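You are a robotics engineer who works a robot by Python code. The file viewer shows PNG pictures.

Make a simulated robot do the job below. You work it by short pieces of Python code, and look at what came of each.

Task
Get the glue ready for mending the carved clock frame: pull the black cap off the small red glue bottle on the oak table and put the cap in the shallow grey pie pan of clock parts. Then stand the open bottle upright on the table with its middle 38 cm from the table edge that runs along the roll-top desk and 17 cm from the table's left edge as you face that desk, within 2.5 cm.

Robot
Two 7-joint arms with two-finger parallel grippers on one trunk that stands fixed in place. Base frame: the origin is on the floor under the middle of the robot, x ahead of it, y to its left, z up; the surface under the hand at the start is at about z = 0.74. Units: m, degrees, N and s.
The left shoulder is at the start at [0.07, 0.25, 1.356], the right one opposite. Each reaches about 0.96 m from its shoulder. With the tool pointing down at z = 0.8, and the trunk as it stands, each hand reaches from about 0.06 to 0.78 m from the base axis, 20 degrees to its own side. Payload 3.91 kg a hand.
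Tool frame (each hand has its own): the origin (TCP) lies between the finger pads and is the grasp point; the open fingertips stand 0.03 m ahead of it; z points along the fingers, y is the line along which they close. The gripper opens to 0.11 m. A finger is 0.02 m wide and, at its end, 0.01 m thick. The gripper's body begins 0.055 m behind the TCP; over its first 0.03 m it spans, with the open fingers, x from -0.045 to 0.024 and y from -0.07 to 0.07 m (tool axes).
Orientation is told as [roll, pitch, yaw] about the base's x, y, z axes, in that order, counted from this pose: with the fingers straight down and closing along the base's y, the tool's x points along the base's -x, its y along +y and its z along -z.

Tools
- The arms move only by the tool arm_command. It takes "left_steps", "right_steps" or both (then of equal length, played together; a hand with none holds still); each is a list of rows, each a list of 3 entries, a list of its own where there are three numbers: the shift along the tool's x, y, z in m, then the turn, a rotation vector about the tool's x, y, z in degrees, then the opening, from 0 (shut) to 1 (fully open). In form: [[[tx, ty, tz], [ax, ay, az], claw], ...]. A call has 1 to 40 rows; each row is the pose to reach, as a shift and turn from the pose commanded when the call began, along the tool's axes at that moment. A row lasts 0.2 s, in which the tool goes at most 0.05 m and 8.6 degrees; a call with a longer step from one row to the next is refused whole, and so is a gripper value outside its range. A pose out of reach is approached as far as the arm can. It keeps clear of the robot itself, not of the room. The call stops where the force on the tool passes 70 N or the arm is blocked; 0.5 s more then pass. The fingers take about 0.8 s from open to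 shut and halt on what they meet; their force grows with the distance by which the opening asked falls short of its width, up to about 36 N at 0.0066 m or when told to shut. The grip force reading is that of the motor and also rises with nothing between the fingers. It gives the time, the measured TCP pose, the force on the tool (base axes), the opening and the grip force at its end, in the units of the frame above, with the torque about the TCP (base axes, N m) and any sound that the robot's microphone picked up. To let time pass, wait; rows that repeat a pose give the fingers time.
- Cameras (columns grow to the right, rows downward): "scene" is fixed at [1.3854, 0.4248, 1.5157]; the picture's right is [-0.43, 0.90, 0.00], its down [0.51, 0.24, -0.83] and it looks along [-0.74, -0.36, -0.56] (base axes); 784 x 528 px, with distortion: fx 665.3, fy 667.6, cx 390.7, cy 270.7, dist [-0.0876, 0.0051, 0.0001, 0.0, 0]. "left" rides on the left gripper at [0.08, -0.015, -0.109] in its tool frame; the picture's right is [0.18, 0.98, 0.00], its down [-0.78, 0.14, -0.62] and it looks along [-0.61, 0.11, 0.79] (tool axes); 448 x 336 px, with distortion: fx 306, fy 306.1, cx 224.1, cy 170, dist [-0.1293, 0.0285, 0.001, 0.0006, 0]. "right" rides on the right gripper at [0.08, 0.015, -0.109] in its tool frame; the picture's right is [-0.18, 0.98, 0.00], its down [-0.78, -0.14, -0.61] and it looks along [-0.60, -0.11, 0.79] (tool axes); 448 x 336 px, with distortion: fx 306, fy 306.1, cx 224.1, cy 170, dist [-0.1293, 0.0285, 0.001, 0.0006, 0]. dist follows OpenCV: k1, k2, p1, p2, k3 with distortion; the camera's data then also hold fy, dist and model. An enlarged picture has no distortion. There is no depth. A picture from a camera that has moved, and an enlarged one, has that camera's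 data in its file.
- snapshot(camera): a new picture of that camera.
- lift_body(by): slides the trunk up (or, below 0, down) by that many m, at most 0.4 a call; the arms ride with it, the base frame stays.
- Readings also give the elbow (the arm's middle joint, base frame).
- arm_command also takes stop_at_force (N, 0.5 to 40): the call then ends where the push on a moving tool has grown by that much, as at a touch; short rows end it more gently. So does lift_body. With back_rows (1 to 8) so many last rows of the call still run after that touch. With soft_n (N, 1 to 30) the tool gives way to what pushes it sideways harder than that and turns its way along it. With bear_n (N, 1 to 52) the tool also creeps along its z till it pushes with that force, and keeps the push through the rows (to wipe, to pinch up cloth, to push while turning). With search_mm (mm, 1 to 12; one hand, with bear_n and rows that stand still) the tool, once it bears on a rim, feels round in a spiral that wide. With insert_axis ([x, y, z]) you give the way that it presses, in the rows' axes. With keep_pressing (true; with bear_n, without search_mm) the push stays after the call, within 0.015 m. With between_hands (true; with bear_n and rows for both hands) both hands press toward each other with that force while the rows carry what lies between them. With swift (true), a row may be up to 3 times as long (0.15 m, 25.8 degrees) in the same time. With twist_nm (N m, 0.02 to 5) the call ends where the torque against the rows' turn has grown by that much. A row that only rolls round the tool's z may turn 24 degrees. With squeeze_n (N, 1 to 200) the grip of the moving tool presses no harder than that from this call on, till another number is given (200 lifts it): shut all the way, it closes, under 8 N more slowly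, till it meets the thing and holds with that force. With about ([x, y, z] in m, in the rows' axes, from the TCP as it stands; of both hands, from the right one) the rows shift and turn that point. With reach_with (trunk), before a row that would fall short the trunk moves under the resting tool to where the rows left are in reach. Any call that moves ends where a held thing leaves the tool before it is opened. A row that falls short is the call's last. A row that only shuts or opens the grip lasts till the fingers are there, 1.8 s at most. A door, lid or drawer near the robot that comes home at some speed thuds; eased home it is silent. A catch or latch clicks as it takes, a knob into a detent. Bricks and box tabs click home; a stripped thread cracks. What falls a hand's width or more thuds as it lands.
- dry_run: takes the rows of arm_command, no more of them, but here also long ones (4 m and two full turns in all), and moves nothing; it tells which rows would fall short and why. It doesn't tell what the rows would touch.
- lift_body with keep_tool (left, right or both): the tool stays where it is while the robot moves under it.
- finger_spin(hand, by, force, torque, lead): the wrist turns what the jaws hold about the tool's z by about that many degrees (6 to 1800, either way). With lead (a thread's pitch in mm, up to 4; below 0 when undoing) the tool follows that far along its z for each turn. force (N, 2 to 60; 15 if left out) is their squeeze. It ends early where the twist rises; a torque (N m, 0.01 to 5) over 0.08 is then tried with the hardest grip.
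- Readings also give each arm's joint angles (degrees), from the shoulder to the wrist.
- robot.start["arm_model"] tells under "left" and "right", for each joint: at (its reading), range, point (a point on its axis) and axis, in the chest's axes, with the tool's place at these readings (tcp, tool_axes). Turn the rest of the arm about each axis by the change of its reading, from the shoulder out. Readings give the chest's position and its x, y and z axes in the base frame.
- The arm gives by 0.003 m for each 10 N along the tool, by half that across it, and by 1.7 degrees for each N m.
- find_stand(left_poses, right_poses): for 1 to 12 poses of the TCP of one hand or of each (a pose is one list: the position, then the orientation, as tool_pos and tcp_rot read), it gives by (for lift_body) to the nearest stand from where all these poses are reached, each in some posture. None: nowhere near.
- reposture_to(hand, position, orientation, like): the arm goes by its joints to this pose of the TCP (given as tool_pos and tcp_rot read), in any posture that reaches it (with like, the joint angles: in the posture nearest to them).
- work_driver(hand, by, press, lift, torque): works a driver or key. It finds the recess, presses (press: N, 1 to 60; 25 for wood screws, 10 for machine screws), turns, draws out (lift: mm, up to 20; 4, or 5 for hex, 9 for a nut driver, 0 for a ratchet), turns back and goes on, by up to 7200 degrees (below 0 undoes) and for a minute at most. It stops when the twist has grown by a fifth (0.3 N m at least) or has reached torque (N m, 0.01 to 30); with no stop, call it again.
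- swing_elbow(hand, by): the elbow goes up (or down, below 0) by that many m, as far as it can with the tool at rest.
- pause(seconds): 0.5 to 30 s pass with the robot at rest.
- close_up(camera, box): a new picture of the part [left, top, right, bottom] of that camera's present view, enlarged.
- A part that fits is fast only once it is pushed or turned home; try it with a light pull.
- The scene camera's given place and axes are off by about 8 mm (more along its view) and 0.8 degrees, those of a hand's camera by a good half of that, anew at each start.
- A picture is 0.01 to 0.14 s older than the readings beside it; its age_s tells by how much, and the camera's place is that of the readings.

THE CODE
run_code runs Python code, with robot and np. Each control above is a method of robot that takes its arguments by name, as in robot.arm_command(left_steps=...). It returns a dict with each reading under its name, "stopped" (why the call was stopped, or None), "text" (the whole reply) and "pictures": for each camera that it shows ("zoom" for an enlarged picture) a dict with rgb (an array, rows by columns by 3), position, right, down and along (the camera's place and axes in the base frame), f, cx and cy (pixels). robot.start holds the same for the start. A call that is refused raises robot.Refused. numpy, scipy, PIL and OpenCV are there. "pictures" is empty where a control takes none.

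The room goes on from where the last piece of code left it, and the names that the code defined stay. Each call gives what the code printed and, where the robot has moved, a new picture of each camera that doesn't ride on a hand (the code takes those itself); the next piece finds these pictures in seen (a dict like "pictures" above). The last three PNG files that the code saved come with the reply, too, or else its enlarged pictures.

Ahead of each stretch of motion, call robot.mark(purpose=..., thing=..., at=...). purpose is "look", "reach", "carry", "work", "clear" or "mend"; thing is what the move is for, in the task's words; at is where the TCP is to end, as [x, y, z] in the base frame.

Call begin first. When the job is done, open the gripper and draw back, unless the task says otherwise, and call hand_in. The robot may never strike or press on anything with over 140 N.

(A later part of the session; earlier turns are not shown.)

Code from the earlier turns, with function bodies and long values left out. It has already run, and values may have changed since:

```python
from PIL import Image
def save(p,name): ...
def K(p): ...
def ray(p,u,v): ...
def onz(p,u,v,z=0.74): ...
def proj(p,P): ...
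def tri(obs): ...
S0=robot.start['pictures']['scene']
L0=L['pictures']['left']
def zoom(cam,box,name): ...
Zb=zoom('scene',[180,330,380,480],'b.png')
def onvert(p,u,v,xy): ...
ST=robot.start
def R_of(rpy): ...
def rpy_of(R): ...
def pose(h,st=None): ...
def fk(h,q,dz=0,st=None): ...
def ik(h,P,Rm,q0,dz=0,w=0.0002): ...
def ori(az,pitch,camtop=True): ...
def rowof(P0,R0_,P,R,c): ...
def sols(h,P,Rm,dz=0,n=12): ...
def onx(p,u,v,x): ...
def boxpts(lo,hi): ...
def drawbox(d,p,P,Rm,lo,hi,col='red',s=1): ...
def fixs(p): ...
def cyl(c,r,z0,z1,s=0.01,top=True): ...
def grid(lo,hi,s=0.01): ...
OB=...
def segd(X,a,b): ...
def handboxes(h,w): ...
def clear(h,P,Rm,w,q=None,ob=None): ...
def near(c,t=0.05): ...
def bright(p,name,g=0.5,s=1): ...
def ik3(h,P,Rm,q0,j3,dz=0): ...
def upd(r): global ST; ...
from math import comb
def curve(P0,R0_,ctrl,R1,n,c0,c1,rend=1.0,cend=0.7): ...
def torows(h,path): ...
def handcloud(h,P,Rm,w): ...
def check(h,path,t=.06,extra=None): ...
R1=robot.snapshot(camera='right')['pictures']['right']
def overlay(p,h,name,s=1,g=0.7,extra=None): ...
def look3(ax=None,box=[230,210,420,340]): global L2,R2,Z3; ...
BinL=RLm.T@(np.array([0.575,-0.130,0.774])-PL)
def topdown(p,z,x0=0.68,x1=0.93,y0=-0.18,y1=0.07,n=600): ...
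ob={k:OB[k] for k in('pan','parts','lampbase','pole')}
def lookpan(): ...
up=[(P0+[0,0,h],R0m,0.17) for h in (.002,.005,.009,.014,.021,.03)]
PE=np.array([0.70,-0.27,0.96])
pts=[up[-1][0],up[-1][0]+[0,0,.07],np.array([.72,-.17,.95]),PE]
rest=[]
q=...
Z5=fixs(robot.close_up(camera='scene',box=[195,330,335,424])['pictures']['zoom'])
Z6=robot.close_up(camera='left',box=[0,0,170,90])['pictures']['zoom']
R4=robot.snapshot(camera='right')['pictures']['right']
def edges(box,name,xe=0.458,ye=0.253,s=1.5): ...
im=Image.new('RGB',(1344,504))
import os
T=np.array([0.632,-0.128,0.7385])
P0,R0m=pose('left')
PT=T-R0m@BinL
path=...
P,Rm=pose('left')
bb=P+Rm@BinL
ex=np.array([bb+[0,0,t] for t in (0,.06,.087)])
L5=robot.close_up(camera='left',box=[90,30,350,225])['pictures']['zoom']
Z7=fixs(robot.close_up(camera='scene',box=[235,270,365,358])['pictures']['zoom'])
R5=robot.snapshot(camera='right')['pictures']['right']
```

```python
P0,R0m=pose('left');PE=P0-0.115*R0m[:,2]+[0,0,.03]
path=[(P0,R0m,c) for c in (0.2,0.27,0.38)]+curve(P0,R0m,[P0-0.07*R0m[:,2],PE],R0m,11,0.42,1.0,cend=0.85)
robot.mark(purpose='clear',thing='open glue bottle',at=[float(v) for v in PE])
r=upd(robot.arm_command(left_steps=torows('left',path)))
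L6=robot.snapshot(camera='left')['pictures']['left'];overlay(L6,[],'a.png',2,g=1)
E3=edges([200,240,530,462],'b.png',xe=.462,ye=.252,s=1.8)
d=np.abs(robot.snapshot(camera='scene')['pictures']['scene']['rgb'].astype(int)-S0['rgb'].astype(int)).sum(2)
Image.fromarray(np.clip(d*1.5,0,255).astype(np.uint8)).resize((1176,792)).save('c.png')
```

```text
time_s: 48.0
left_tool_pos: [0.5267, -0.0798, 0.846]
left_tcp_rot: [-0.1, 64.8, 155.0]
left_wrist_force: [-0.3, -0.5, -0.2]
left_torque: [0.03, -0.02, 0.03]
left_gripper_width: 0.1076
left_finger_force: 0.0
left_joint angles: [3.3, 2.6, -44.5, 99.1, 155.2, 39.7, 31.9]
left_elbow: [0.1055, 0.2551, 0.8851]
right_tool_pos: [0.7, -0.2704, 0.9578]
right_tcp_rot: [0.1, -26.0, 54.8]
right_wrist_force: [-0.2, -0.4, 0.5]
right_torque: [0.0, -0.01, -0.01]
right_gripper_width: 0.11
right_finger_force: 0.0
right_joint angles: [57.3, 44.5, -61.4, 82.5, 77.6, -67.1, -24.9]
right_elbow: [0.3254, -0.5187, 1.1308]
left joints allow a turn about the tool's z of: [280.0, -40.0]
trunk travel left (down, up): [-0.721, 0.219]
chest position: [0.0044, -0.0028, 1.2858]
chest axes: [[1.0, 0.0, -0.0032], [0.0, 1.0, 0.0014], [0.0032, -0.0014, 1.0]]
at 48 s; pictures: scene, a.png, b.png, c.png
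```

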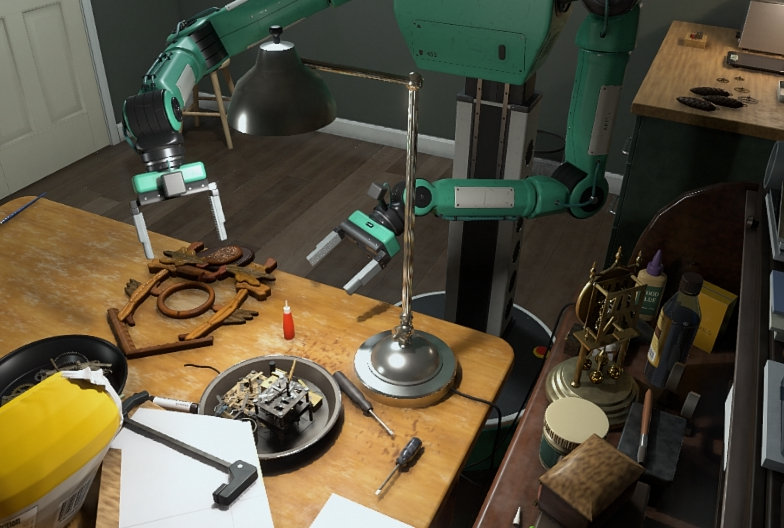

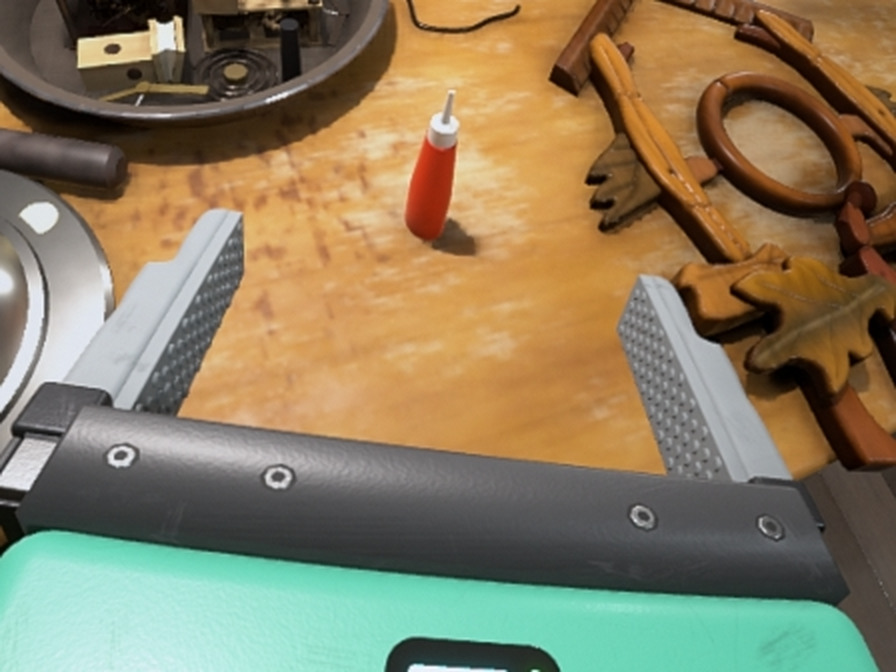

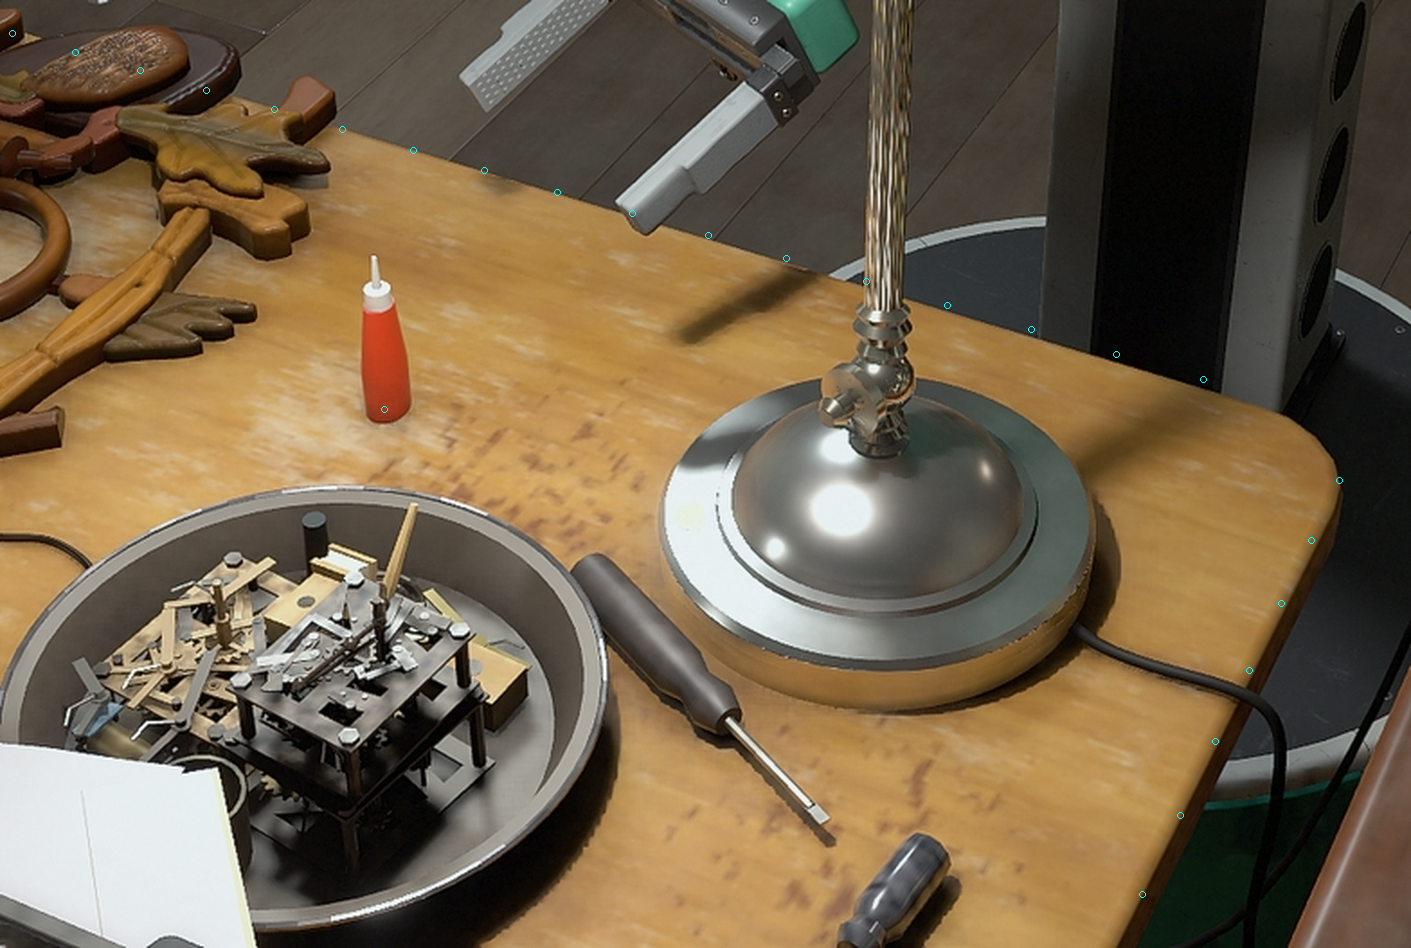

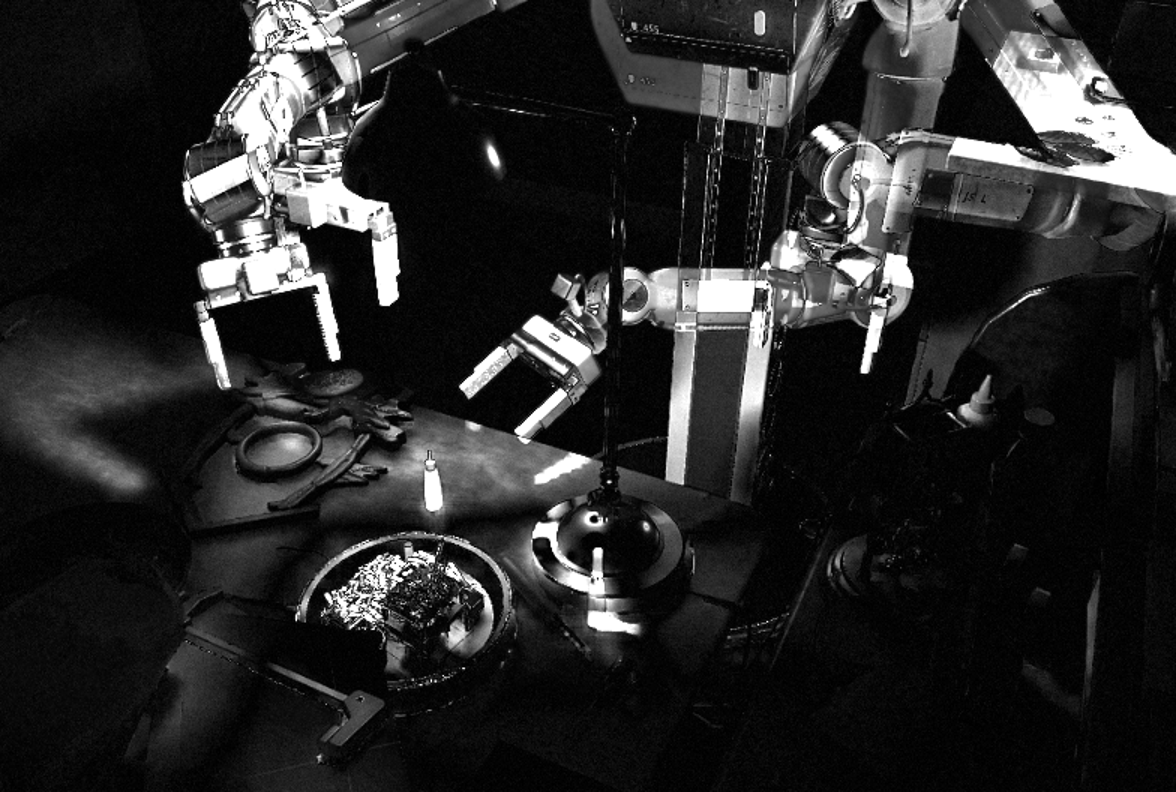

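```python
s=1.8
b=onz(E3,388/s,404/s);print('bottle',b,'left edge',onz(E3,557/s,196/s),'desk edge',onz(E3,1249/s,671/s),'nozzle',tri([(E3,374/s,257/s),(L6,451/2,91/2)]))
def t2(a,b): return tri([(Z6,a[0]/2.2,a[1]/2.2),(Z5,b[0]/1.3,b[1]/1.3)])[0]
A=np.array([t2((272,259),(768,327)),t2((60,258),(845,437))]);Bq=np.array([t2((297,289),(759,358)),t2((63,264),(845,444))])
u,v=A[0]-A[1],Bq[0]-Bq[1];print('lever shift',Bq-A,'turn',np.degrees(np.arccos(u@v/np.linalg.norm(u)/np.linalg.norm(v))))
a=[onz(Z5,x/1.3,y/1.3,.773) for x,y in ((461,289),(230,466))];c=[onz(Z5,x/1.3,y/1.3,.773) for x,y in ((428,303),(206,489))]
print('movement shift',c[0]-a[0],c[1]-a[1])
print('coil tilt about',np.degrees(np.arcsin(180/290/1.15)-np.arcsin(122/290/1.15)))
Zn2=robot.close_up(camera='scene',box=[180,330,380,480])['pictures']['zoom']
im=Image.new('RGB',(1568,527));im.paste(Image.fromarray(Zb['rgb']),(0,0));im.paste(Image.fromarray(Zn2['rgb']),(784,0));im.save('a.png')
```

```text
bottle [ 0.6284 -0.1285  0.74  ] left edge [ 0.4652 -0.1385  0.74  ] desk edge [0.6205 0.2522 0.74  ] nozzle (array([ 0.6282, -0.1259,  0.8175]), [np.float64(0.0023235134613869006), np.float64(0.002323513461386666)])
lever shift [[ 0.003  -0.0009 -0.0075]
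 [ 0.0006  0.0003 -0.0015]] turn 11.302004766879364
movement shift [ 0.007  -0.0041  0.    ] [ 0.0078 -0.0005  0.    ]
coil tilt about 11.207393296002792
at 48 s; pictures: a.png
```

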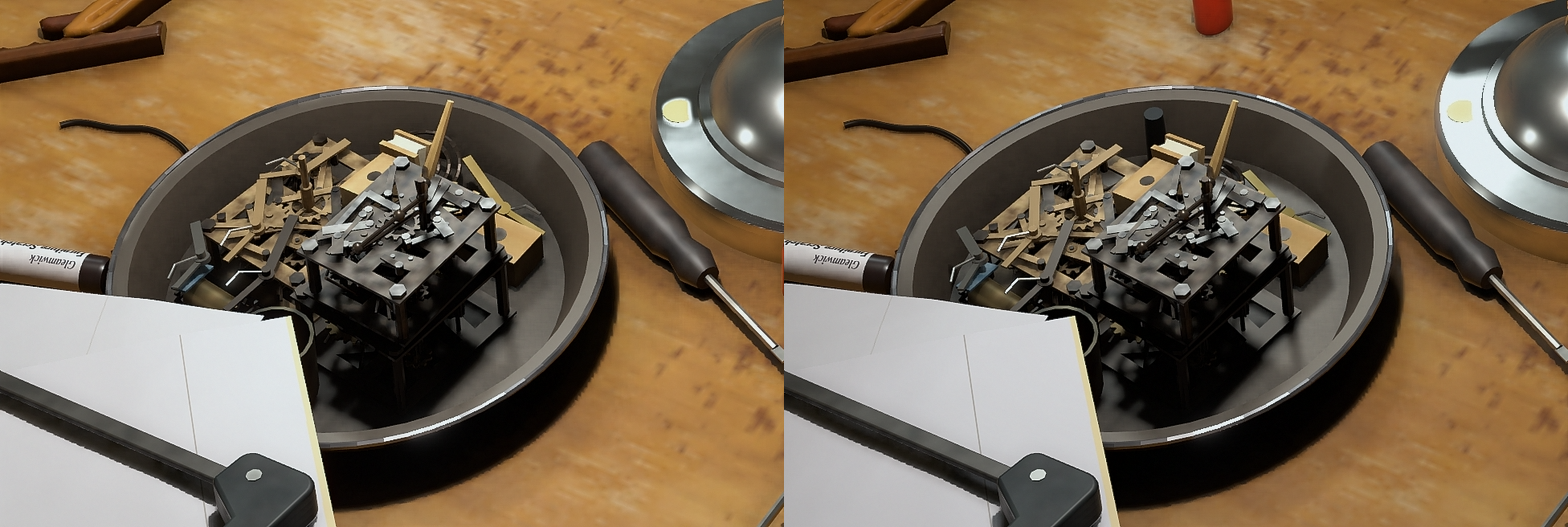

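Request:
hand_in()

```text
Handed in.
```

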